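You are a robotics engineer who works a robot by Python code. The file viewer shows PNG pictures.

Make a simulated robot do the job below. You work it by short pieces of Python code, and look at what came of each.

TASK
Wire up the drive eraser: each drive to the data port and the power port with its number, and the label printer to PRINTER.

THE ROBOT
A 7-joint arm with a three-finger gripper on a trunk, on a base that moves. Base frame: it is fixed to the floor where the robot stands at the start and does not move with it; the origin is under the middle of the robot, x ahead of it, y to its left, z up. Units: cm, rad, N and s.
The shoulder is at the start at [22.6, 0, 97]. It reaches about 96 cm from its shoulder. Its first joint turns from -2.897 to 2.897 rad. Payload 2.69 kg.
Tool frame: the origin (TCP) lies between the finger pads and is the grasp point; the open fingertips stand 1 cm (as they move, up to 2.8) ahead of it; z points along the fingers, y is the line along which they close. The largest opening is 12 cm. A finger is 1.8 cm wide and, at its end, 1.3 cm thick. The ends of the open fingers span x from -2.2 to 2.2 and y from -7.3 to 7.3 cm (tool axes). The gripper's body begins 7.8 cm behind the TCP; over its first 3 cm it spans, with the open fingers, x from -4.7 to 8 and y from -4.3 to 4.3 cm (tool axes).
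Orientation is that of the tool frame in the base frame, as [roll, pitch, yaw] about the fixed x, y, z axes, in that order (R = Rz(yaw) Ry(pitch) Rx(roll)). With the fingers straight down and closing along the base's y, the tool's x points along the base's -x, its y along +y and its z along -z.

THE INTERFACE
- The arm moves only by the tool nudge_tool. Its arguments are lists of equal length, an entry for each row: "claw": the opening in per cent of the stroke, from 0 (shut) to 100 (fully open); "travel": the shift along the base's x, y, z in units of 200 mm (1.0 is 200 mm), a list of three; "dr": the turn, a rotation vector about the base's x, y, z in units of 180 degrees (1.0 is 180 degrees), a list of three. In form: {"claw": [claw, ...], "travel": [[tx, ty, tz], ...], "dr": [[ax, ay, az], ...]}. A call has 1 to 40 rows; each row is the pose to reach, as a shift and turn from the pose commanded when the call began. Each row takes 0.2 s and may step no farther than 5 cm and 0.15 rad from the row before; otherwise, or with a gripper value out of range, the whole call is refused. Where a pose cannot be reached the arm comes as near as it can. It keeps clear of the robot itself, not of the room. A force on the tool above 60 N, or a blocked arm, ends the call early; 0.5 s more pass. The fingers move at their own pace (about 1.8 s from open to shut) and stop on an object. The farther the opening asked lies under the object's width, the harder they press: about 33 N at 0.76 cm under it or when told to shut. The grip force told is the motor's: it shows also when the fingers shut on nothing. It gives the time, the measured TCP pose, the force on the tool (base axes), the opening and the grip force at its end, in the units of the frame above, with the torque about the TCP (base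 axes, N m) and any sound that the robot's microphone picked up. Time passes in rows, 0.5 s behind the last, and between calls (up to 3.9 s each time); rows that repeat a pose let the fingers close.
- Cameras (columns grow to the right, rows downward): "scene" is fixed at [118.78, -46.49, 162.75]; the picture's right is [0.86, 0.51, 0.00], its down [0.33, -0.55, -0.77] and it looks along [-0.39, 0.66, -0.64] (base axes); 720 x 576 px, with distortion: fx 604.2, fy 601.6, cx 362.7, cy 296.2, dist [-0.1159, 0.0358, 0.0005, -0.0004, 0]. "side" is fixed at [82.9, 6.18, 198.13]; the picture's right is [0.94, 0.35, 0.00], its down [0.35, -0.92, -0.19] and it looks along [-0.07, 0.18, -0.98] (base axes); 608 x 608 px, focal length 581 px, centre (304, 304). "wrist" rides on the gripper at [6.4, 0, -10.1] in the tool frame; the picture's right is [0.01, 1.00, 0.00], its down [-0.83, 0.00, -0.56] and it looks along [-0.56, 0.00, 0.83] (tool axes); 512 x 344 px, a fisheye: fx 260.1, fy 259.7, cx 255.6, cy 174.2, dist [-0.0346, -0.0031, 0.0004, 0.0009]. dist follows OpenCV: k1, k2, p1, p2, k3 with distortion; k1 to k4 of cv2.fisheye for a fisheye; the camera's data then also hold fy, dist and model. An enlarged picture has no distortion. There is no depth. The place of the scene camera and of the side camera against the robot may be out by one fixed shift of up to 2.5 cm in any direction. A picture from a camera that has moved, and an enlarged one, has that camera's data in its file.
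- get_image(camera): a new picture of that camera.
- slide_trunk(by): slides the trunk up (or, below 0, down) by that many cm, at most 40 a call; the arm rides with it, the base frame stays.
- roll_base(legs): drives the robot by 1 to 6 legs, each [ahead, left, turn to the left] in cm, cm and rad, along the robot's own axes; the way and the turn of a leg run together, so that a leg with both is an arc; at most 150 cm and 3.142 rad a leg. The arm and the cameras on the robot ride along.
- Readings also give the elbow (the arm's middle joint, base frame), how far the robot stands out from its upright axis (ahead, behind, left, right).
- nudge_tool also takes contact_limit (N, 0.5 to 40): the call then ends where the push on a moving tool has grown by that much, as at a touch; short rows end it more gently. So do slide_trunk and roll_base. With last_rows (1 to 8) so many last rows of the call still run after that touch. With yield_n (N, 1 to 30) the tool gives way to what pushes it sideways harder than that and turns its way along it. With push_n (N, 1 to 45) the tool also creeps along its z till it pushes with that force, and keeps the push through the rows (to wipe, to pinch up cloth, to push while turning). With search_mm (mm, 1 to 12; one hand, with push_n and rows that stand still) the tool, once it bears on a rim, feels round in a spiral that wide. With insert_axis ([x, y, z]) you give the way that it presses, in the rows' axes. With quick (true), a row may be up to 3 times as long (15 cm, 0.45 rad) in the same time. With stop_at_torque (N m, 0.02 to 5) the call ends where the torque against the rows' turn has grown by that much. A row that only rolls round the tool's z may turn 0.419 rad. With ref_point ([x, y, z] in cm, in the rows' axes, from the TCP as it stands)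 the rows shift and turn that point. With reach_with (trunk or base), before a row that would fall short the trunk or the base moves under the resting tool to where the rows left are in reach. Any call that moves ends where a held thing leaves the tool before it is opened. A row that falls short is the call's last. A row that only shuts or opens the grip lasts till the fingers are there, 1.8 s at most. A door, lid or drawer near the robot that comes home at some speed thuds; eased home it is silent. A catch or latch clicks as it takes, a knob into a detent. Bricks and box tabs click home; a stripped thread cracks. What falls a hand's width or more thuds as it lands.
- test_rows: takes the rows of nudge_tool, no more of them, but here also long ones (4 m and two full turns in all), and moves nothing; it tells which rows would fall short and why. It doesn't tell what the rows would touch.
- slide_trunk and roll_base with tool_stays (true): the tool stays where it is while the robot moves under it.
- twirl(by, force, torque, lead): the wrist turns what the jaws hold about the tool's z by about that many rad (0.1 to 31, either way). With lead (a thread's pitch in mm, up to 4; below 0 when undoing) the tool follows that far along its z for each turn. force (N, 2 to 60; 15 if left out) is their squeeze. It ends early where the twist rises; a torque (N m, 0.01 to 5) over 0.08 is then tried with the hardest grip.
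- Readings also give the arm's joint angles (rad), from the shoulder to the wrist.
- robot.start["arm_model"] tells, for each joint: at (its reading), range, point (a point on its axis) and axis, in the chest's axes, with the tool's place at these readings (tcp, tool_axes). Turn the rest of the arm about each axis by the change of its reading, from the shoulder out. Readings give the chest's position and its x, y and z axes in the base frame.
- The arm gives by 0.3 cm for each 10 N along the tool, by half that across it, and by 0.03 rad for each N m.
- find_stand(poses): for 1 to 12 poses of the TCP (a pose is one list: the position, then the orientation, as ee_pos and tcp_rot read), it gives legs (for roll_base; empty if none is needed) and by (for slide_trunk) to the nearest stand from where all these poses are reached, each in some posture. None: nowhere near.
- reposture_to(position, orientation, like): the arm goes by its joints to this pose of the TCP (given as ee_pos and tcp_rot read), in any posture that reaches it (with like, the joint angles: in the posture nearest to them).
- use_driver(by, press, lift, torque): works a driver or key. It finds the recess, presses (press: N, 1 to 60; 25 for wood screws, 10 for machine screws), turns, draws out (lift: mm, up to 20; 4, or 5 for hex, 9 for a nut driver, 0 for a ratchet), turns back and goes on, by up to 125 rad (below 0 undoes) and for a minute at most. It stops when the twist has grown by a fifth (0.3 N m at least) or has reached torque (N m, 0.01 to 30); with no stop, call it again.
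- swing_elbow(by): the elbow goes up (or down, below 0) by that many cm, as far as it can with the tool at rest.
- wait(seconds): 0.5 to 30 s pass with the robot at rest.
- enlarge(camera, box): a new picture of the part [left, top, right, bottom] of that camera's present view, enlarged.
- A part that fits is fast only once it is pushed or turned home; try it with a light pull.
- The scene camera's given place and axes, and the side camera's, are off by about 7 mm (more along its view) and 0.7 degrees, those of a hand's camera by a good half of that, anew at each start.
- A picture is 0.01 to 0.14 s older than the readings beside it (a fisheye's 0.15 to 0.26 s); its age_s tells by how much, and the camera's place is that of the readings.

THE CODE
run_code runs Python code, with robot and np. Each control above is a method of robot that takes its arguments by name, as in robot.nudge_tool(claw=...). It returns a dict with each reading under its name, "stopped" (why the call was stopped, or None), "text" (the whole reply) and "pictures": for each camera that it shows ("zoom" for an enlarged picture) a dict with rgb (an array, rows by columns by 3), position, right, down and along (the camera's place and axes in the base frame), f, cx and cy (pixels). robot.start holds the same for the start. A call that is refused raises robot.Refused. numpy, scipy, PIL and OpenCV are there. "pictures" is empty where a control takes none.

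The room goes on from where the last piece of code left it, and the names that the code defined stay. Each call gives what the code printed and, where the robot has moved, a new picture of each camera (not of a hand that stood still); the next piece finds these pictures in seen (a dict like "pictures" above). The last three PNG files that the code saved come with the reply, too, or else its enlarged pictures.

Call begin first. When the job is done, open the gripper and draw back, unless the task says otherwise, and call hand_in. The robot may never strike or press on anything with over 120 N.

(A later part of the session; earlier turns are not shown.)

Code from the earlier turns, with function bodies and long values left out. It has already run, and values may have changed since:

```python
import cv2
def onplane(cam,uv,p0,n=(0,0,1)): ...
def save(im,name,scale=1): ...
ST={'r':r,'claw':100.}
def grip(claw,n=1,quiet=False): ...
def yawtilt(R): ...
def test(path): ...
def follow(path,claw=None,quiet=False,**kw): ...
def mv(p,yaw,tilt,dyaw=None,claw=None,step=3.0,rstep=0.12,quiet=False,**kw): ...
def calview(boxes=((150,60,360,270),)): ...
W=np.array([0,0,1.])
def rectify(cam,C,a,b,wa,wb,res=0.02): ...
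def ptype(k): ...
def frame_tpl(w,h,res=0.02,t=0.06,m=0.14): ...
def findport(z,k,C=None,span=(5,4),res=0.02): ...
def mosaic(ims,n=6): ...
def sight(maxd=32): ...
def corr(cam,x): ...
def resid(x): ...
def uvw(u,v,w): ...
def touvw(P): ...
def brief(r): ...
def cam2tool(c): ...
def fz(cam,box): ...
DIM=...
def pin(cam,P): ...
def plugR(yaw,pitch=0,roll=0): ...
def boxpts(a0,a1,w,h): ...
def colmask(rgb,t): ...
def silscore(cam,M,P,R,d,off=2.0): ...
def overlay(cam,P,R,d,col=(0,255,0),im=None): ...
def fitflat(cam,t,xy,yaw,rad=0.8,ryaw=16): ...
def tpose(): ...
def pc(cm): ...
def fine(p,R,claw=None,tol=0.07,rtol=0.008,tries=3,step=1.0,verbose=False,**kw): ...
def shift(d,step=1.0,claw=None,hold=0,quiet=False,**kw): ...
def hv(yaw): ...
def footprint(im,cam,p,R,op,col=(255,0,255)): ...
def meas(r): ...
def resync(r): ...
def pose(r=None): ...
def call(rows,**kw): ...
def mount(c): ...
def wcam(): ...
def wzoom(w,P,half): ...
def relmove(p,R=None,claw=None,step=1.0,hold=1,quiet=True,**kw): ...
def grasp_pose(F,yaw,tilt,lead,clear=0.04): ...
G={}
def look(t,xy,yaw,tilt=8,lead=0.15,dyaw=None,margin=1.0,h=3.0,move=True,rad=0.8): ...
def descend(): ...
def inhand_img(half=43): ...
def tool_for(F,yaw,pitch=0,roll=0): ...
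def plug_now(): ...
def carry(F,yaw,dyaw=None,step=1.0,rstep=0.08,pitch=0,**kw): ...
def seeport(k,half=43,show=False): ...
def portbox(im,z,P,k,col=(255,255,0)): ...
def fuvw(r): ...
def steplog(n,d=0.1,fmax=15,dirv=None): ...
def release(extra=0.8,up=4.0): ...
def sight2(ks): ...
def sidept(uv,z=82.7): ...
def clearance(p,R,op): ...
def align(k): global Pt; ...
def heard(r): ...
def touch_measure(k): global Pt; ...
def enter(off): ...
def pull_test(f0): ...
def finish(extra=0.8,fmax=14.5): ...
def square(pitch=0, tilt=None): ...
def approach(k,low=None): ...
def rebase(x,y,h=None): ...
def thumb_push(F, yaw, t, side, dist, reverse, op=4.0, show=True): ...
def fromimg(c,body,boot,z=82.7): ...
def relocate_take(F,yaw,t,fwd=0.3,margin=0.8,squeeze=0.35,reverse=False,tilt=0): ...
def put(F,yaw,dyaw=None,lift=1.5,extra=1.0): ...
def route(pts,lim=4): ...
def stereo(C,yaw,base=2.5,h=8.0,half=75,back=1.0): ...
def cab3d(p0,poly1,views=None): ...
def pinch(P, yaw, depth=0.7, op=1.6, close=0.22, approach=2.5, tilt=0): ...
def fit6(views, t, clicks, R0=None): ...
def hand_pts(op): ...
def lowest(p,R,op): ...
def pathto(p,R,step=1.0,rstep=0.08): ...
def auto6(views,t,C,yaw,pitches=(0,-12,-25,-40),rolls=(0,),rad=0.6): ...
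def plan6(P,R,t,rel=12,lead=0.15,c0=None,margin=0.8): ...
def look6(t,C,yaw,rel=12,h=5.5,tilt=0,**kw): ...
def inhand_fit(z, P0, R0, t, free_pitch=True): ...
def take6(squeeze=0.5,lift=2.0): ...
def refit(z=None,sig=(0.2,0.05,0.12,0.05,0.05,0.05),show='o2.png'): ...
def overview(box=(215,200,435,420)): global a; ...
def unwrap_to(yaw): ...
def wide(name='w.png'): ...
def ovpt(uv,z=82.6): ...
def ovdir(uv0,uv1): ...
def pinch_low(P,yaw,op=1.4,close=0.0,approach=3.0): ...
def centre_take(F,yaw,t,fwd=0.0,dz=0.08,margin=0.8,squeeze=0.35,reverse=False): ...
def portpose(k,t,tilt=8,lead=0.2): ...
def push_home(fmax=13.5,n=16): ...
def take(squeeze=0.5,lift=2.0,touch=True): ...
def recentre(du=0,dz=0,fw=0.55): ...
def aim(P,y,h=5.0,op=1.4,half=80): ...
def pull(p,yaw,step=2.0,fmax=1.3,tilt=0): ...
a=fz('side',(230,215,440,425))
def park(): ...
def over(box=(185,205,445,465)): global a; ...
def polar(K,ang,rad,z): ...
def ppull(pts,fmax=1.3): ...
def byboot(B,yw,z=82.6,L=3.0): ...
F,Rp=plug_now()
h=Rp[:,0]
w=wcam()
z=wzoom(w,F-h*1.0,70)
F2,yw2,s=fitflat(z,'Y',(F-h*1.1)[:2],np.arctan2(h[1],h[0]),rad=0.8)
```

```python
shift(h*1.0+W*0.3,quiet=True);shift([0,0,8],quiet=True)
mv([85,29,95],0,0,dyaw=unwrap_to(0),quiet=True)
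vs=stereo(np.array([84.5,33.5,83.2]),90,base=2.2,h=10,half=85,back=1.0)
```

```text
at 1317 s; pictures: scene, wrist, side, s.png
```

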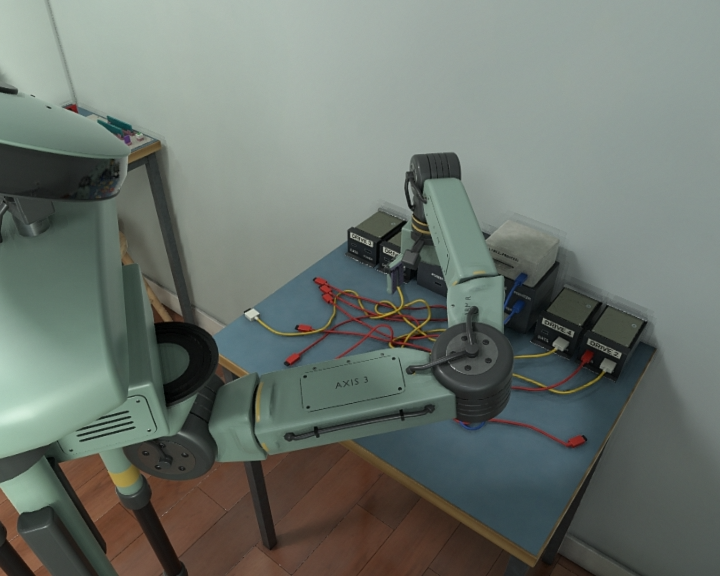

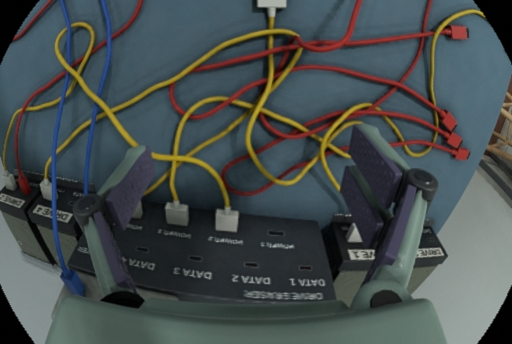

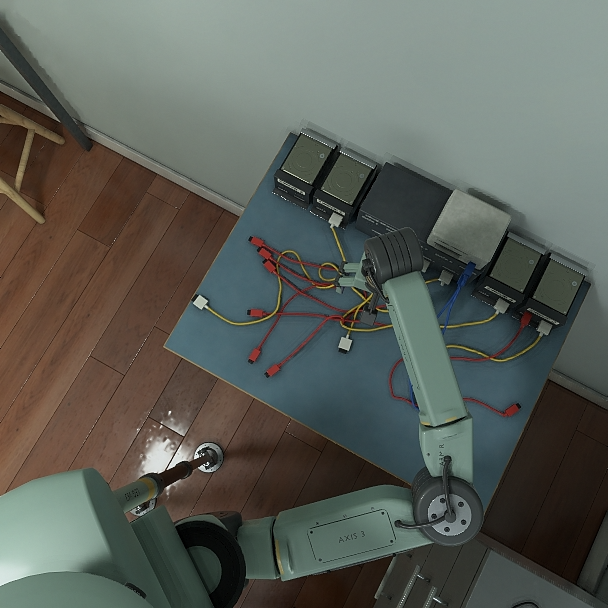

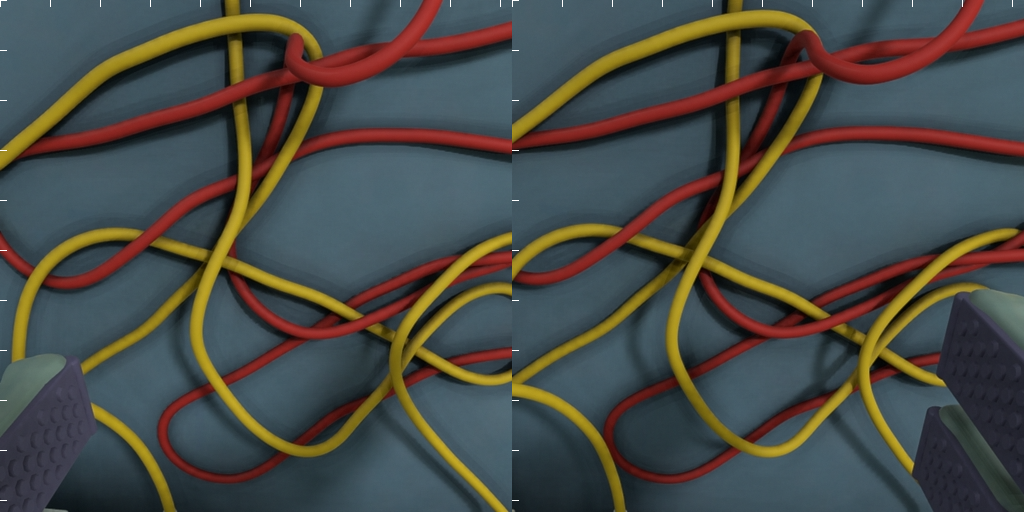

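```python
def sh(pl):return [(u-512,v) for u,v in pl]
poly=sh([(735,0),(734,100),(732,170),(722,220),(697,260),(677,300),(672,340),(685,390),(720,432),(765,452),(800,443),(830,410),(862,380)])
for q in((237,80),(244,160),(236,215),(215,262),(200,305),(197,340),(212,382),(250,425)):print('Y2a',q,cab3d(q,poly))
poly=sh([(560,235),(620,233),(690,256),(780,298),(850,335)])
for q in((185,250),(260,278)):print('Y2b',q,cab3d(q,poly))
poly=sh([(760,20),(690,28),(620,60),(560,100)])
print('Y3b',cab3d((200,28),poly),cab3d((130,55),poly))
```

```text
Y2a (237, 80) [85.343 27.362 82.866]
Y2a (244, 160) [85.32  29.435 83.111]
Y2a (236, 215) [85.567 30.78  84.018]
Y2a (215, 262) [86.321 32.138 84.232]
Y2a (200, 305) [86.951 33.5   84.311]
Y2a (197, 340) [87.086 34.476 84.803]
Y2a (212, 382) [86.758 35.903 84.987]
Y2a (250, 425) [84.126 32.344 93.039]
Y2b (185, 250) [87.436 32.077 83.253]
Y2b (260, 278) [85.155 33.053 83.144]
Y3b [85.573 26.011 86.088] [87.756 26.64  84.474]
at 1317 s; pictures: none, as the robot has not moved
```

```python
ok=pinch(np.array([86.95,33.8,84.5]),77,depth=0.65,op=1.5,close=0.0)
ims=[inhand_img(60)['rgb']]
p,R=pose()
ok=pull(p+[-0.6,3.5,0.0],88,step=1.8)
w=wcam();ims.append(wzoom(w,np.array([85.5,27,83]),80)['rgb']);save(np.hstack(ims),'p.png')
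wide()
```

```text
t 1321.2 p [86.85 33.94 86.75] yaw 76.8 tilt 0.1 F [0.0, 0.9, 0.0] M [-0.01, -0.01, -0.02] w 1.48 0.1 q [ 0.36  1.65 -1.47  1.71 -1.48  1.66 -2.25] 
t 1322.6 p [86.86 33.94 86.72] yaw 77.0 tilt 0.0 F [0.04, 0.02, 0.05] M [0.0, -0.06, -0.03] w 0.0 26.8 q [ 0.36  1.65 -1.47  1.71 -1.48  1.66 -2.26] STOP: stopped in row 2: the held thing left the tool; the commanded pose is now the measured one
   [86.6 35.6 86.7] [ 0.05 -0.04 -0.27]
   [86.2 37.4 86.7] [-0.03 -0.19  0.01]
at 1327 s; pictures: scene, wrist, side, p.png, w.png
```

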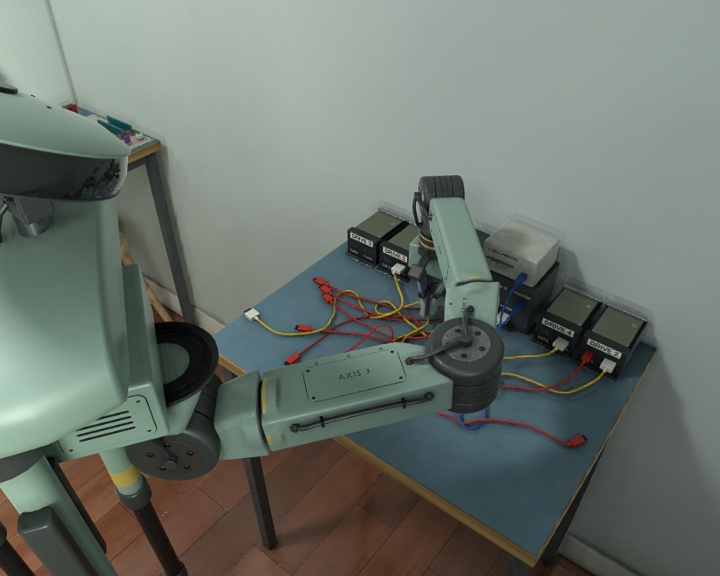

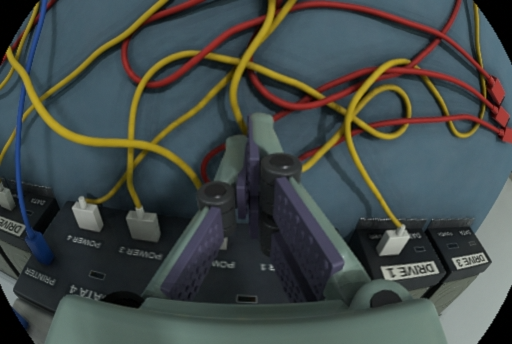

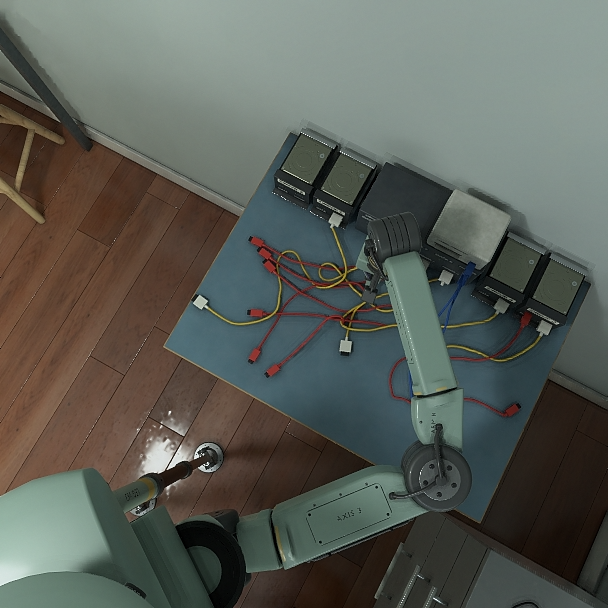

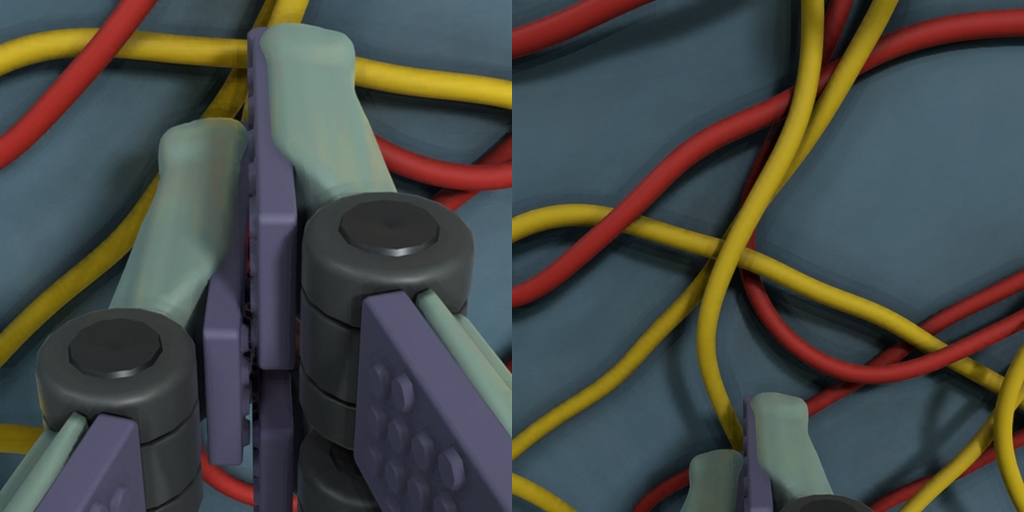

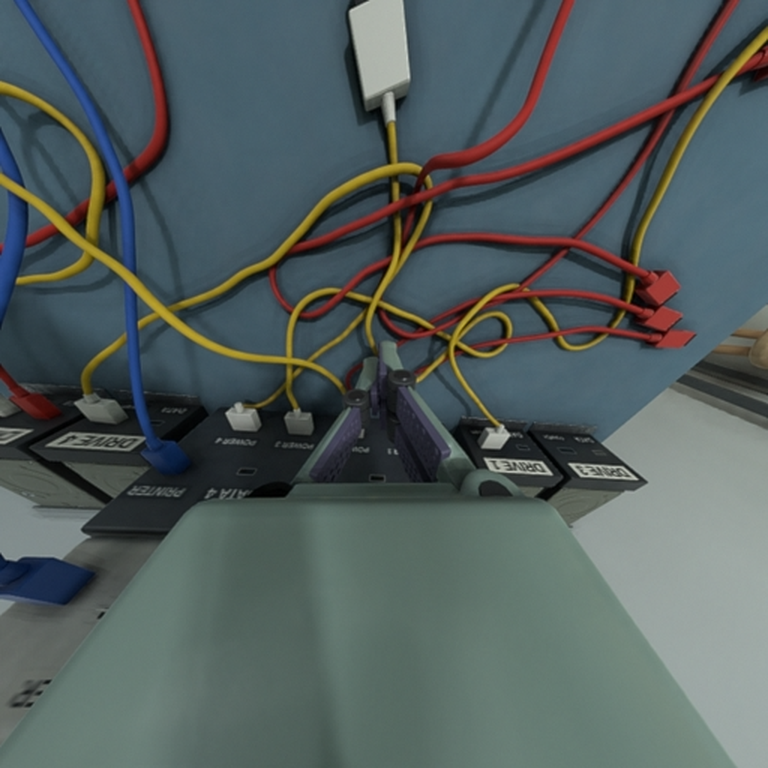

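```python
shift([0,-2.5,4],quiet=True)
vs=stereo(np.array([86.5,34,83.6]),85,base=3.5,h=8.0,half=70,back=1.0)
```

```text
at 1332 s; pictures: scene, wrist, side, s.png
```

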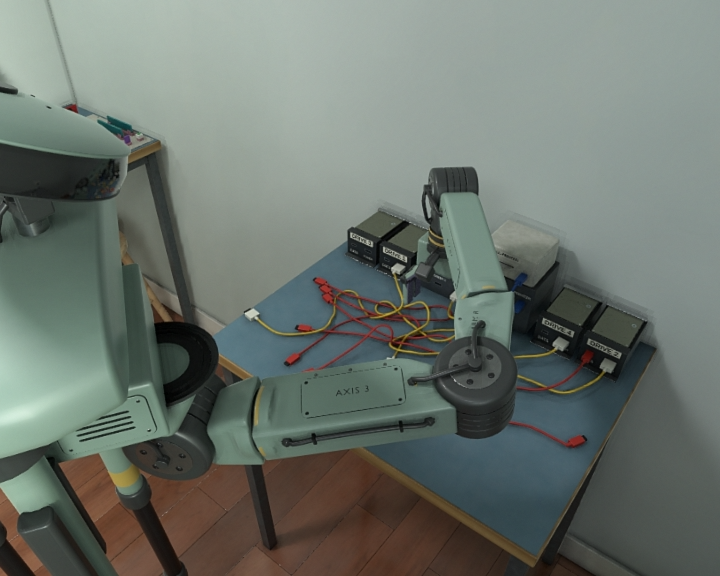

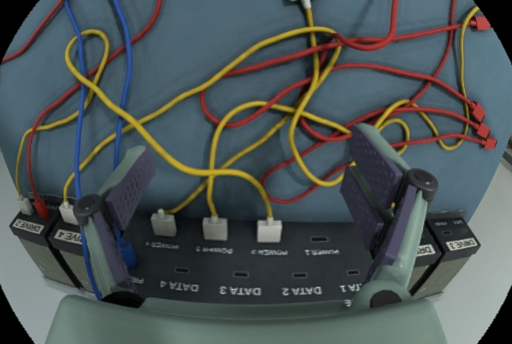

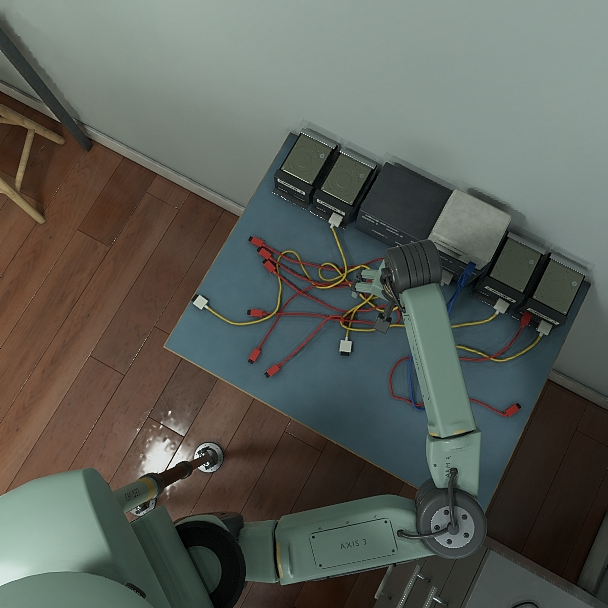

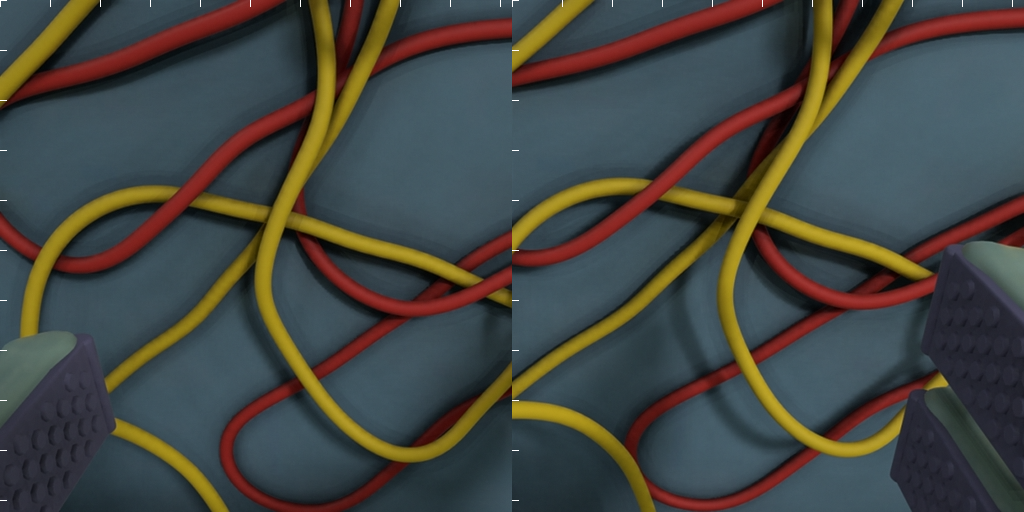

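```python
poly=sh([(823,0),(820,80),(800,135),(765,185),(738,235),(726,290),(733,340),(757,390),(790,430),(840,451)])
for q in((322,110),(298,170),(272,230),(263,280),(277,335),(310,390)):print('Y2a',q,cab3d(q,poly))
poly=sh([(560,200),(620,186),(690,197),(780,220),(850,245),(930,275)])
for q in((230,207),(330,233)):print('Y2b',q,cab3d(q,poly))
poly=sh([(740,205),(700,250),(640,305),(570,350)])
print('Y3a',cab3d((225,285),poly))
poly=sh([(755,200),(765,245),(795,280),(835,298),(880,301)])
print('R3',cab3d((320,265),poly),cab3d((360,297),poly))
```

```text
Y2a (322, 110) [85.019 30.202 83.088]
Y2a (298, 170) [85.734 31.385 83.359]
Y2a (272, 230) [86.553 32.652 83.562]
Y2a (263, 280) [86.924 33.724 83.917]
Y2a (277, 335) [86.868 35.171 83.963]
Y2a (310, 390) [86.296 36.714 84.111]
Y2b (230, 207) [87.285 31.904 83.979]
Y2b (330, 233) [85.173 32.756 83.8  ]
Y3a [88.333 34.388 82.426]
R3 [85.648 33.743 83.203] [84.681 34.329 83.974]
at 1332 s; pictures: none, as the robot has not moved
```

```python
ok=pinch(np.array([86.75,35.4,83.95]),98,depth=0.85,op=1.4,close=0.0)
ims=[inhand_img(60)['rgb']]
p,R=pose()
if ST['r']['gripper_width']>0.12:
    ok=pull(p+[-1.3,3.6,0.0],102,step=1.9)
w=wcam();ims.append(wzoom(w,np.array([85.5,27,83]),80)['rgb']);save(np.hstack(ims),'p.png')
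wide()
```

```text
t 1335.8 p [86.76 35.65 85.92] yaw 98.1 tilt -0.1 F [-0.2, -0.3, 0.3] M [0.02, -0.02, -0.01] w 1.38 0.1 q [ 0.32  1.64 -1.48  1.65 -1.5   1.66 -2.65] 
t 1337.2 p [86.76 35.64 85.93] yaw 97.8 tilt 0.1 F [0.09, -0.02, 0.09] M [0.0, 0.0, 0.0] w 0.0 26.5 q [ 0.32  1.64 -1.48  1.65 -1.5   1.65 -2.64]
at 1337 s; pictures: scene, wrist, side, p.png, w.png
```

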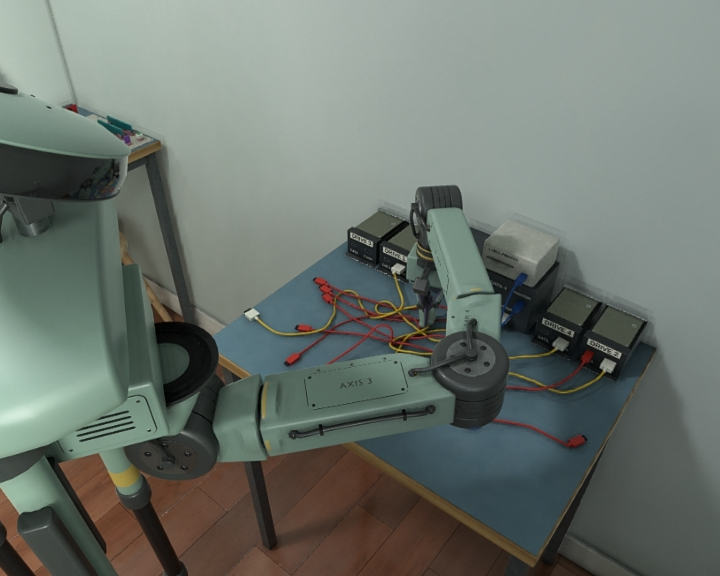

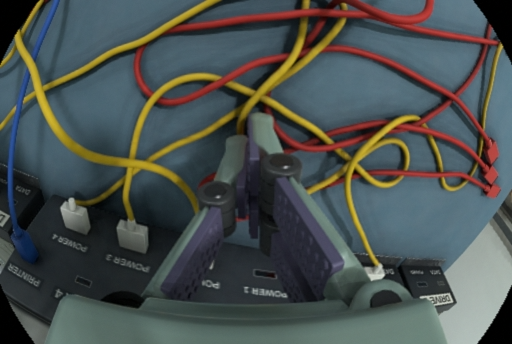

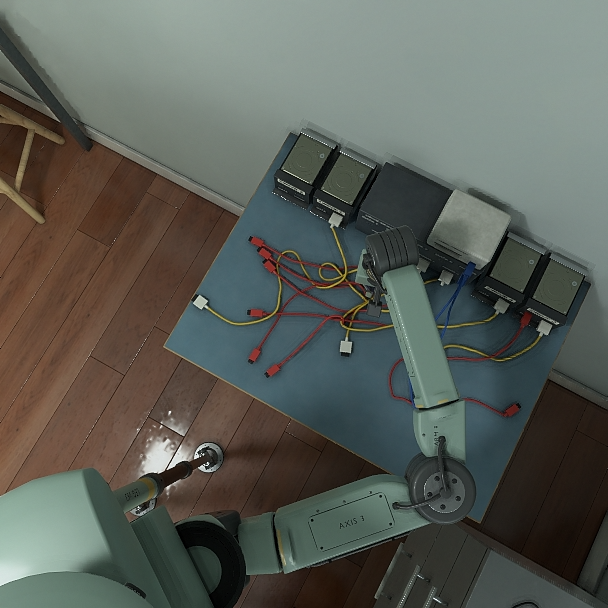

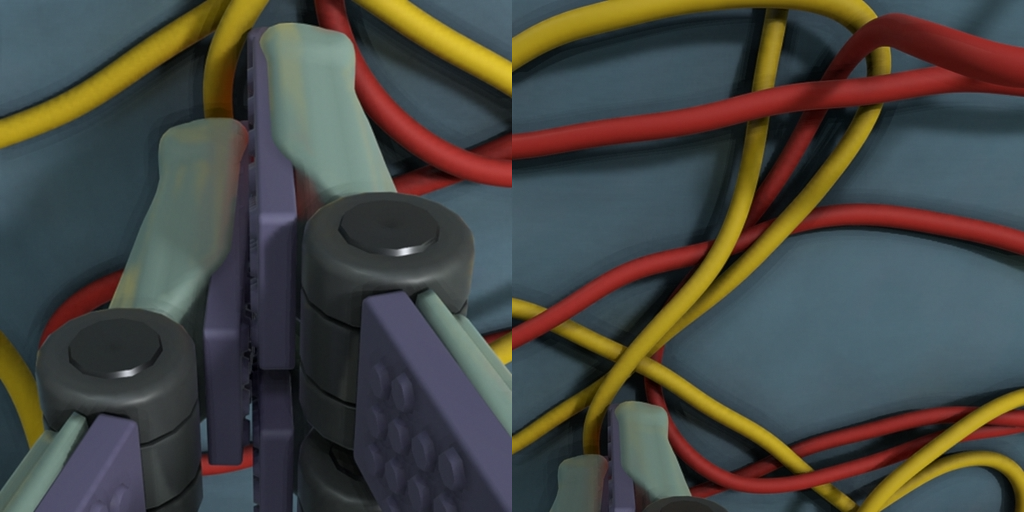

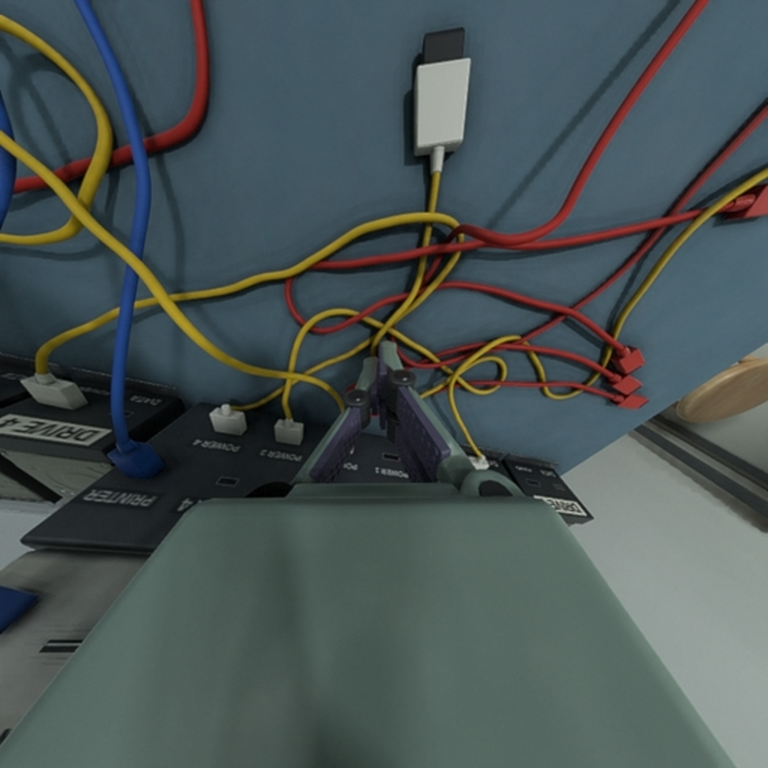

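```python
shift([0,0,2.2],step=0.5,quiet=True);grip(pc(2.4),4,True)
z=inhand_img(60);p,R=pose();im=z['rgb'].copy()
for zz,col in((84.0,(0,255,0)),(83.0,(255,0,255))):
    for dx in(-2,-1,0,1,2):
        q=pin(z,np.r_[p[:2],zz]+R[:,0]*dx)[0];cv2.circle(im,(int(q[0]),int(q[1])),3,col,-1)
save(im,'p.png');G['z']=z
b=fz('scene',(385,285,455,345));save(b['rgb'],'b.png');print(p)
```

```text
[86.762 35.541 88.119]
at 1340 s; pictures: scene, wrist, side, p.png, b.png
```

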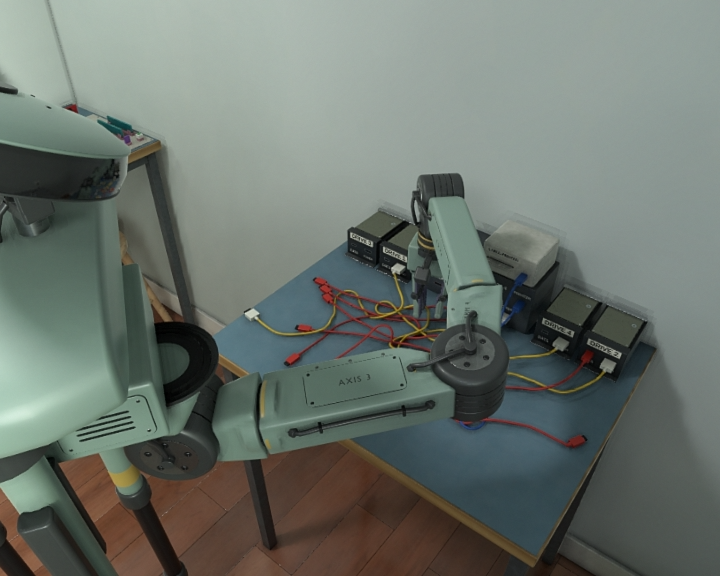

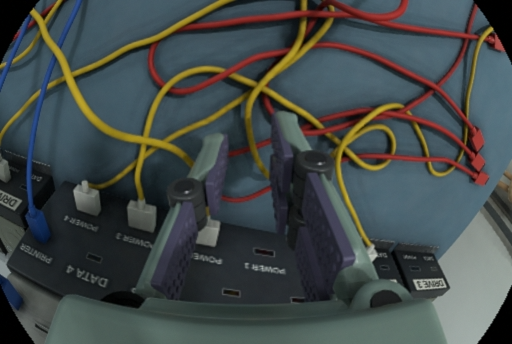

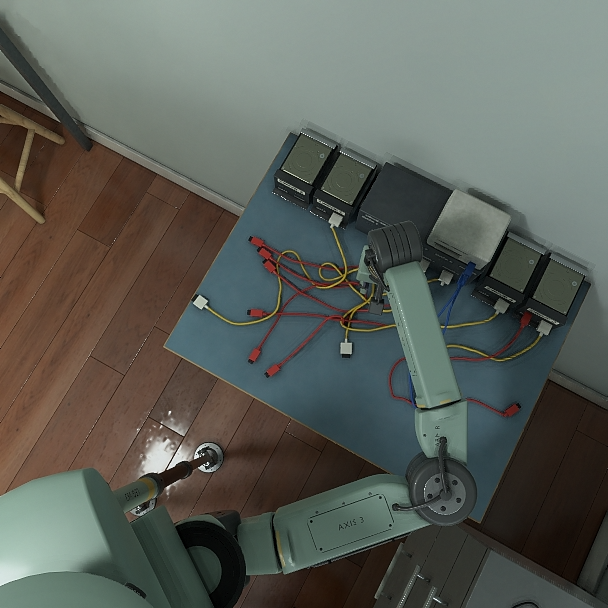

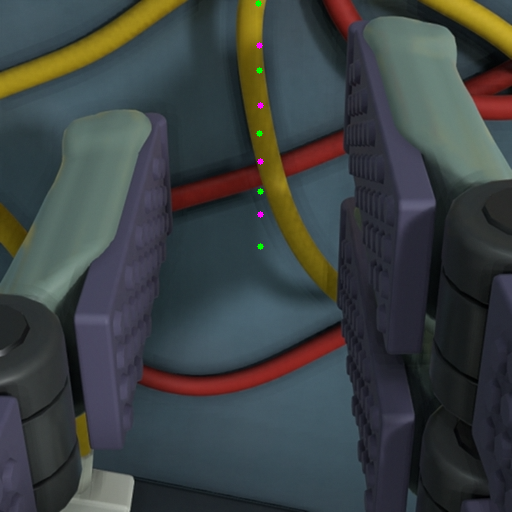

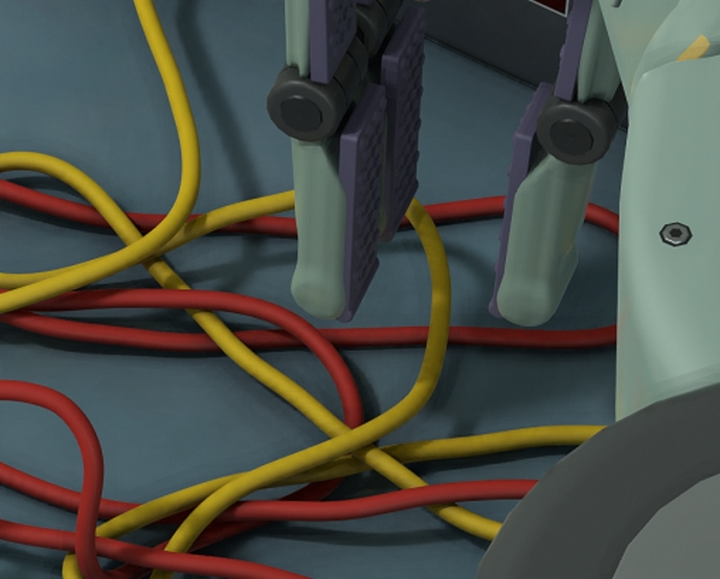

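```python
for q in((432,370),(440,310),(436,250)):print(onplane(b,q,p,R[:,1]))
grip(pc(1.5),3,True)
r=relmove(np.r_[p[:2]+R[:2,0]*0.3,85.35],R,step=0.3,contact_limit=3,quiet=False)
grip(pc(0.7),2,True);r=grip(pc(0),4)
save(inhand_img(60)['rgb'],'p.png')
```

```text
[86.825 35.015 83.027]
[86.808 35.154 84.55 ]
[86.938 34.244 86.918]
t 1343.4 p [86.67 35.36 85.34] yaw 97.8 tilt 0.1 F [0.4, 1.2, 2.3] M [-0.05, 0.03, 0.02] w 1.51 0.2 q [ 0.33  1.63 -1.49  1.66 -1.5   1.64 -2.64] 
t 1345.6 p [86.62 35.33 85.33] yaw 97.8 tilt -0.1 F [-1.48, -0.24, 1.34] M [-0.05, 0.04, -0.02] w 0.24 33.0 q [ 0.33  1.63 -1.49  1.66 -1.5   1.64 -2.64]
at 1346 s; pictures: scene, wrist, side, p.png
```

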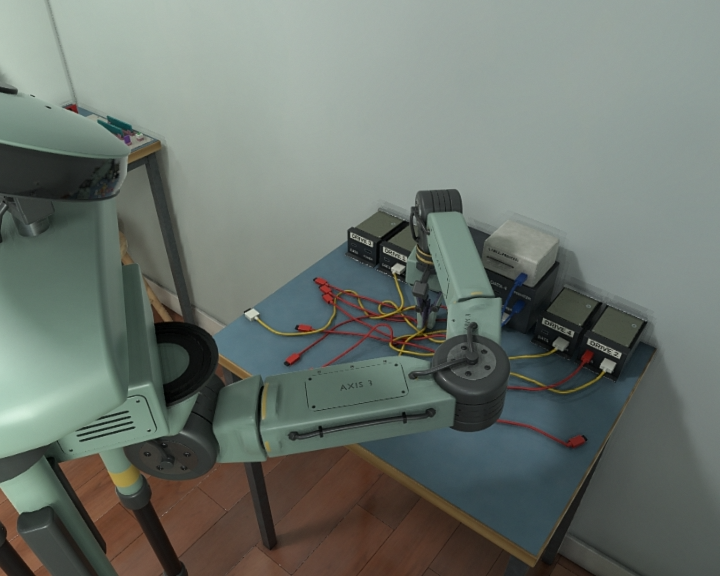

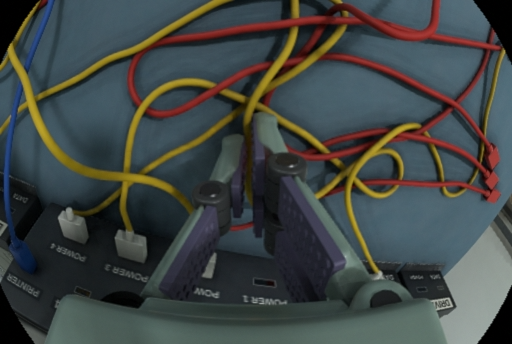

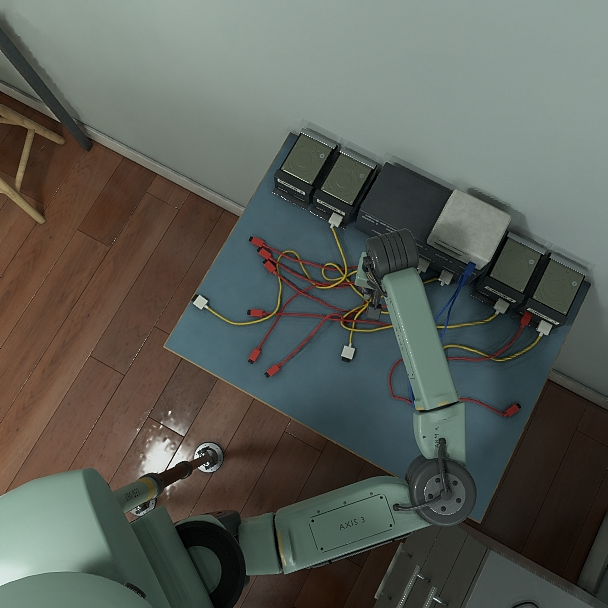

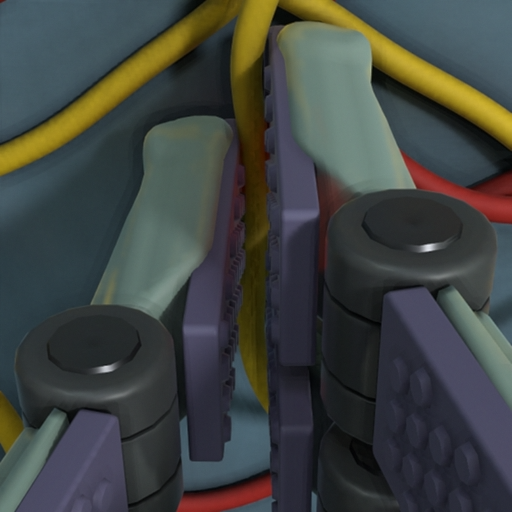

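```python
shift([0,0,0.7],step=0.3,quiet=True)
ok=pull([85.9,38.5,86.2],92,step=1.6)
wide('w1.png')
if ok:ok=pull([85.4,41.3,86.3],90,step=1.5)
wide()
```

```text
[86.4 36.3 86.1] [ 0.01 -0.14 -0.43]
   [86.1 37.4 86.1] [-0.18  0.12 -0.05]
   [86.  38.6 86.2] [-0.16 -0.32 -0.06]
   [85.6 39.8 86.3] [-0.11 -0.21 -0.08]
   [85.4 41.3 86.4] [ 0.06 -0.33 -0.04]
at 1356 s; pictures: scene, wrist, side, w1.png, w.png
```

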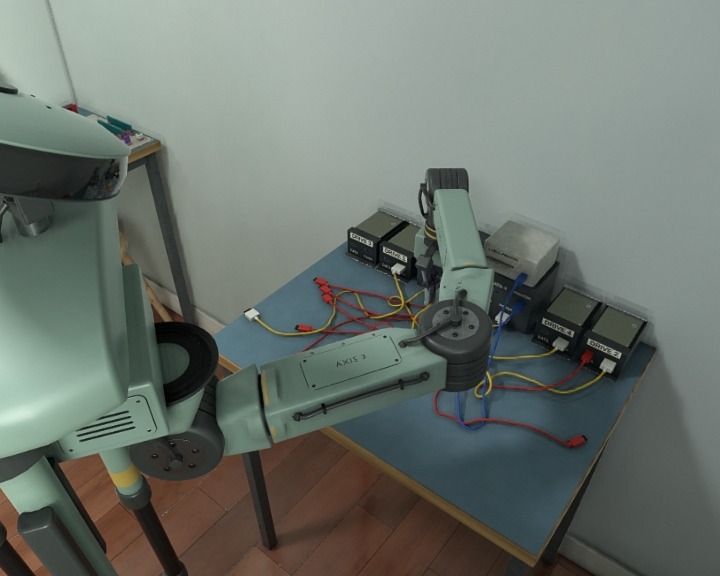

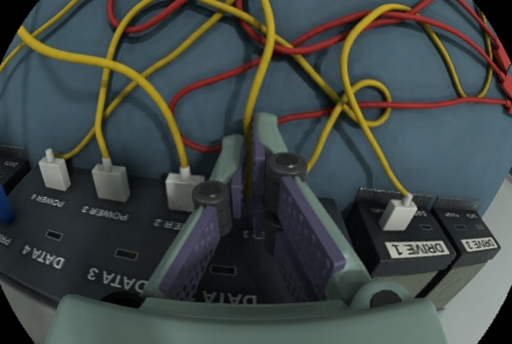

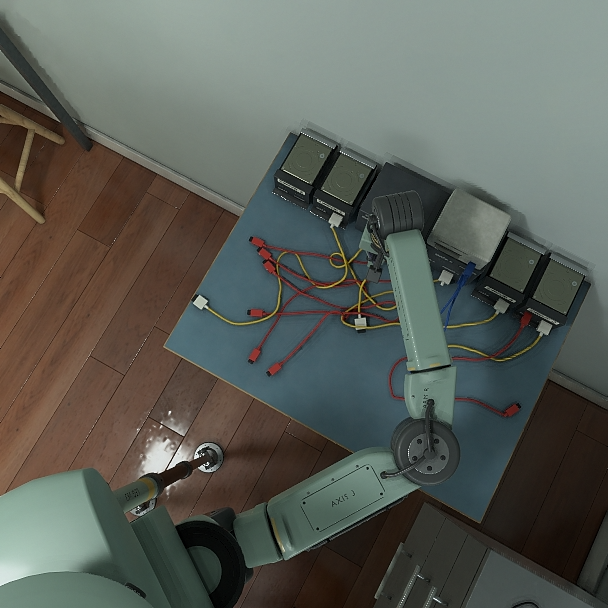

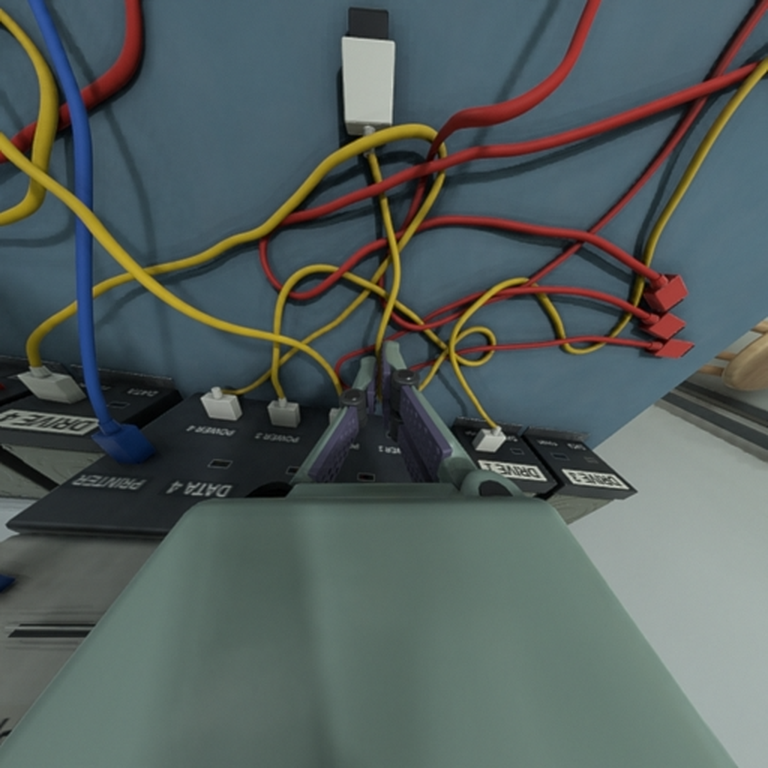

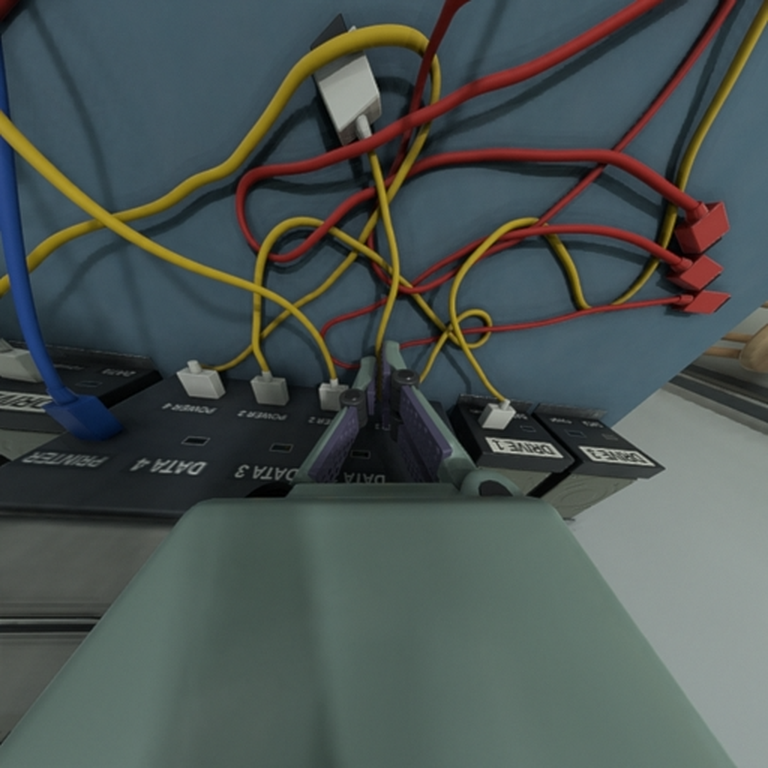

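```python
ok=pull([82.5,42.0,86.3],92,step=1.5)
b=fz('side',(300,245,400,345));save(b['rgb'],'b.png',1.2)
wide()
```

```text
[84.  41.7 86.3] [ 0.06 -0.5   0.39]
   [82.4 42.  86.3] [ 0.42 -0.18  0.27]
at 1360 s; pictures: scene, wrist, side, b.png, w.png
```

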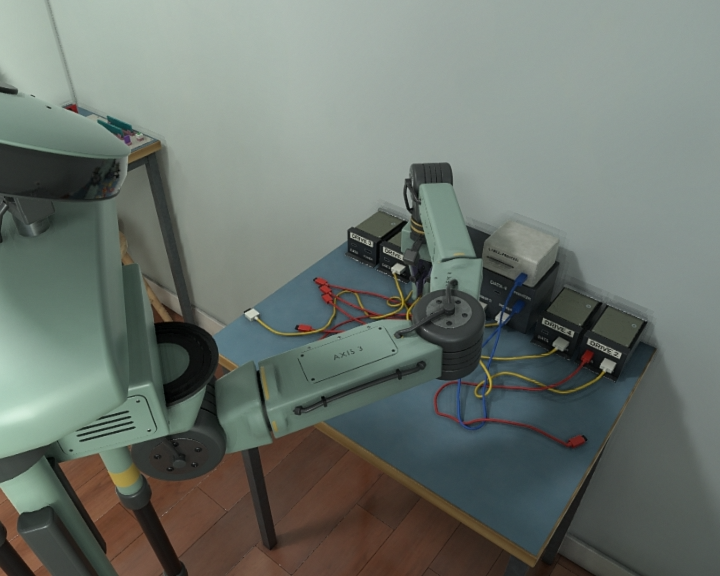

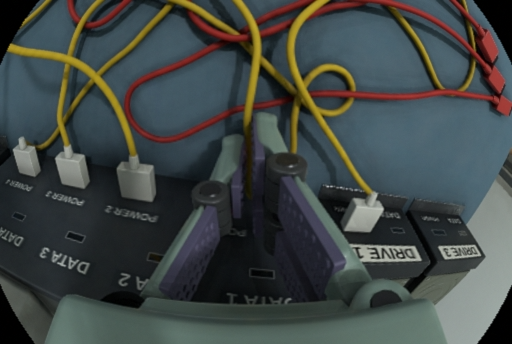

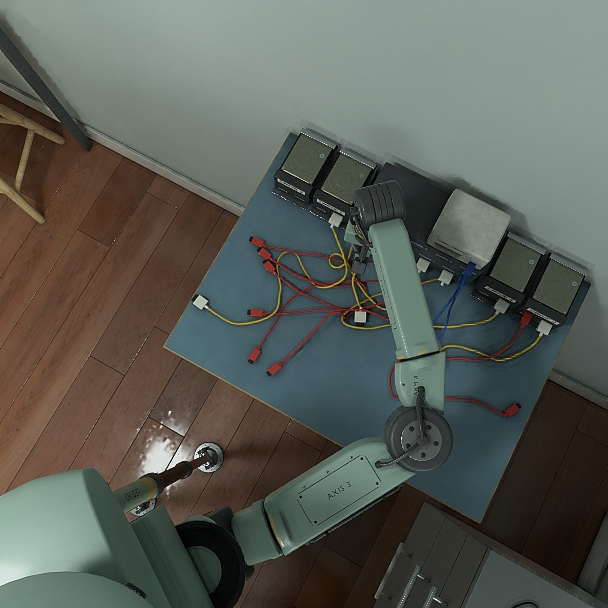

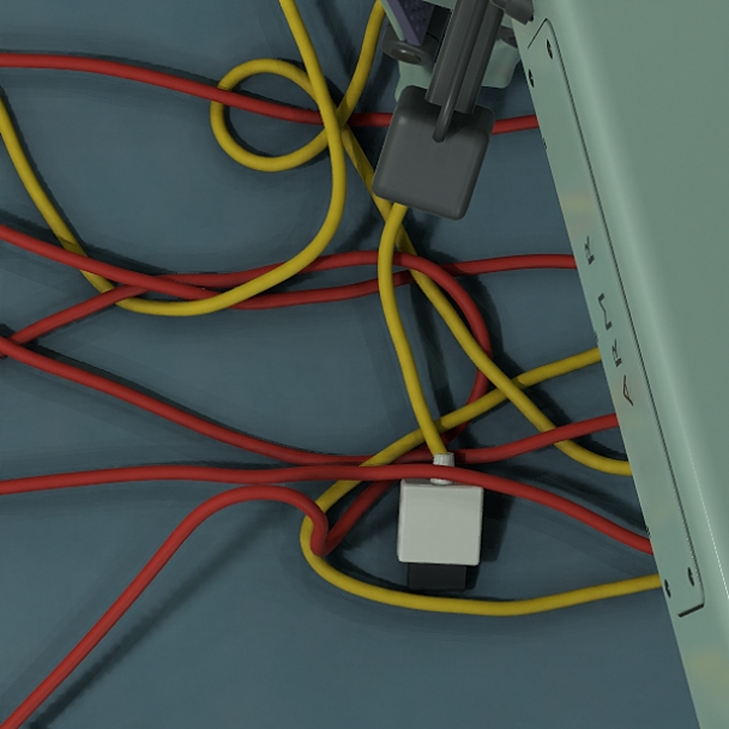

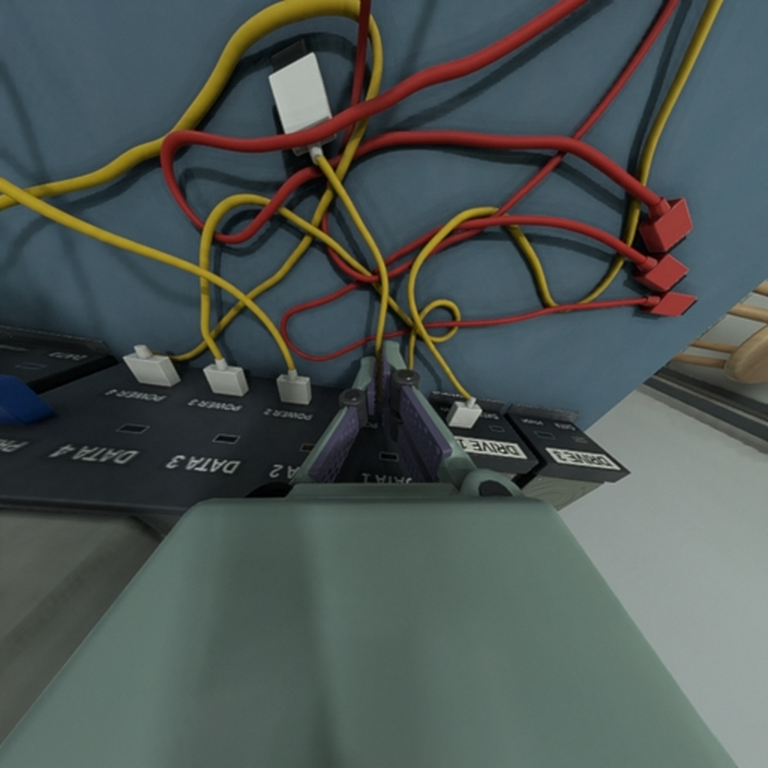

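```python
print(pose()[0],ST['r']['gripper_width'])
shift([0,0,-0.5],step=0.25,quiet=True,contact_limit=3)
grip(pc(1.3),3,True);shift([0,-0.3,4.5],step=0.7,quiet=True)
over((215,215,455,455))
```

```text
[82.429 41.975 86.29 ] 0.24
at 1369 s; pictures: scene, wrist, side, ov.png
```

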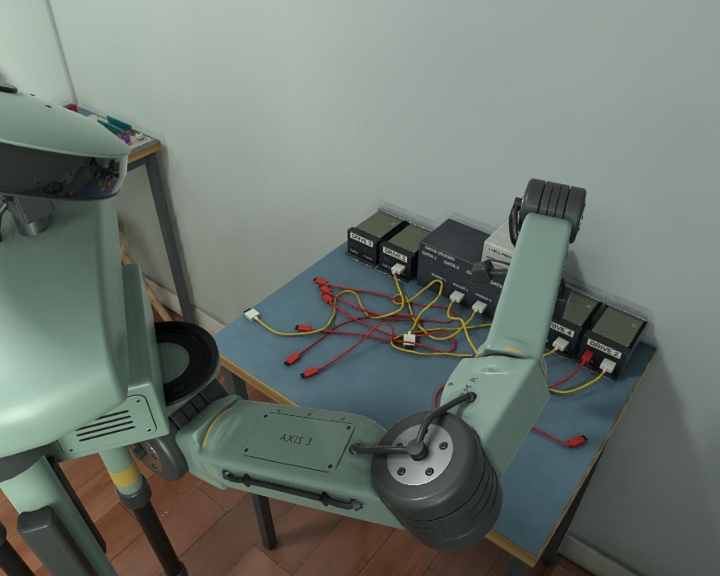

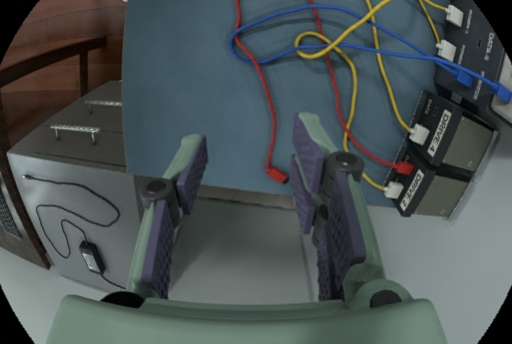

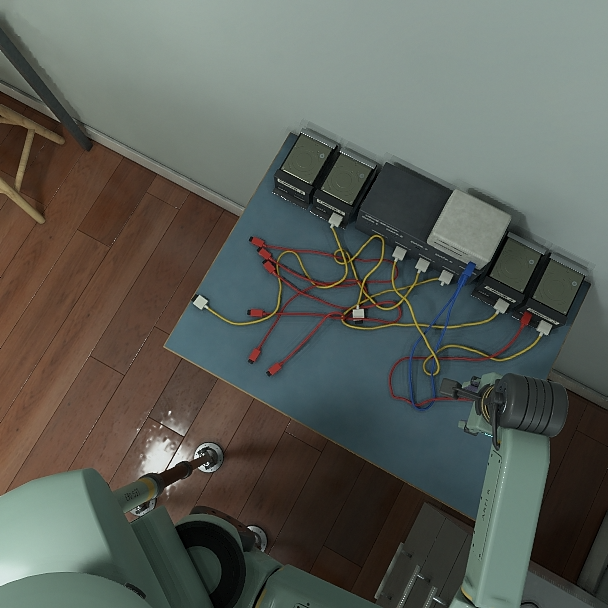

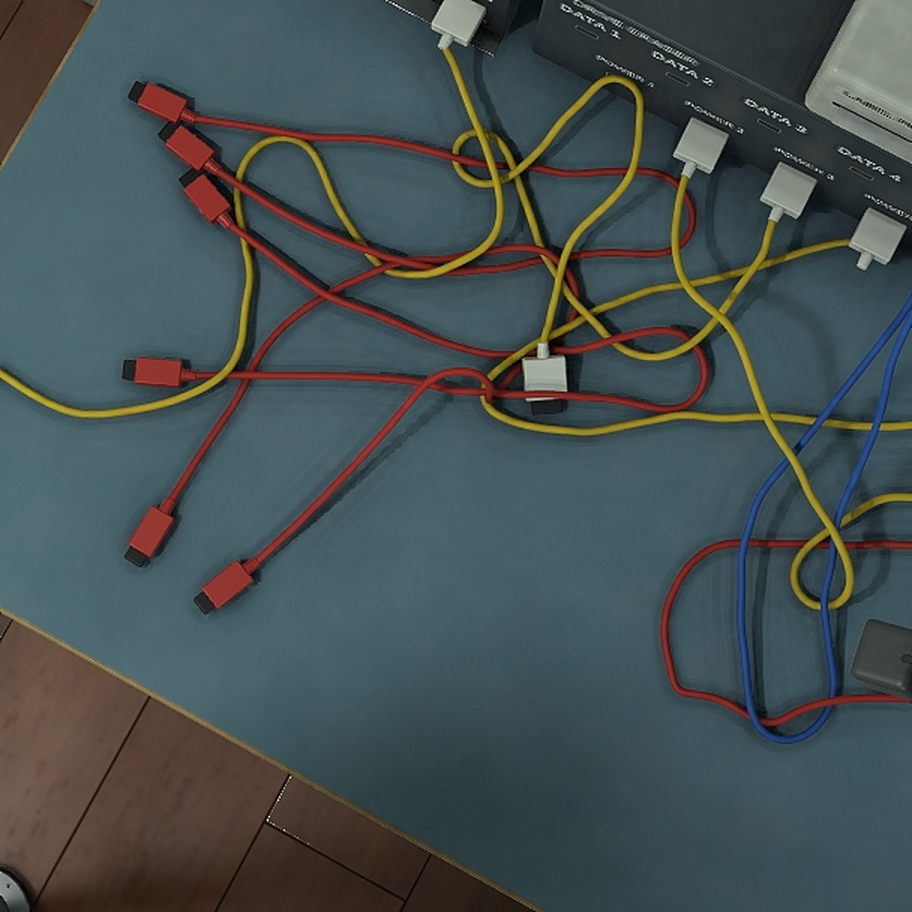

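```python
c,y=fromimg(a,(160/1.5,102/1.5),(192/1.5,118/1.5));print(c,y)
c2,y2=fromimg(a,(191/1.5,146/1.5),(215/1.5,167/1.5));print(c2,y2)
c3,y3=fromimg(a,(208/1.5,195/1.5),(230/1.5,220/1.5));print(c3,y3)
mv([80,22,100],60,0,quiet=True)
mv([c[0]+2,c[1],94],120,0,quiet=True);print(ST['r']['joint angles'],ST['r']["joints allow a turn about the tool's z of"])
w=wcam();z=wzoom(w,c2,70);save(z['rgb'],'p.png')
```

```text
[61.462 36.267 82.7  ] 173.1897420947113
[63.901 34.567 82.7  ] 158.5645466786891
[65.723 32.362 82.7  ] 151.25183285556335
[-0.145, 1.791, -1.445, 1.527, -1.347, 1.7, -2.662] [5.76, -0.349]
at 1373 s; pictures: scene, wrist, side, p.png
```

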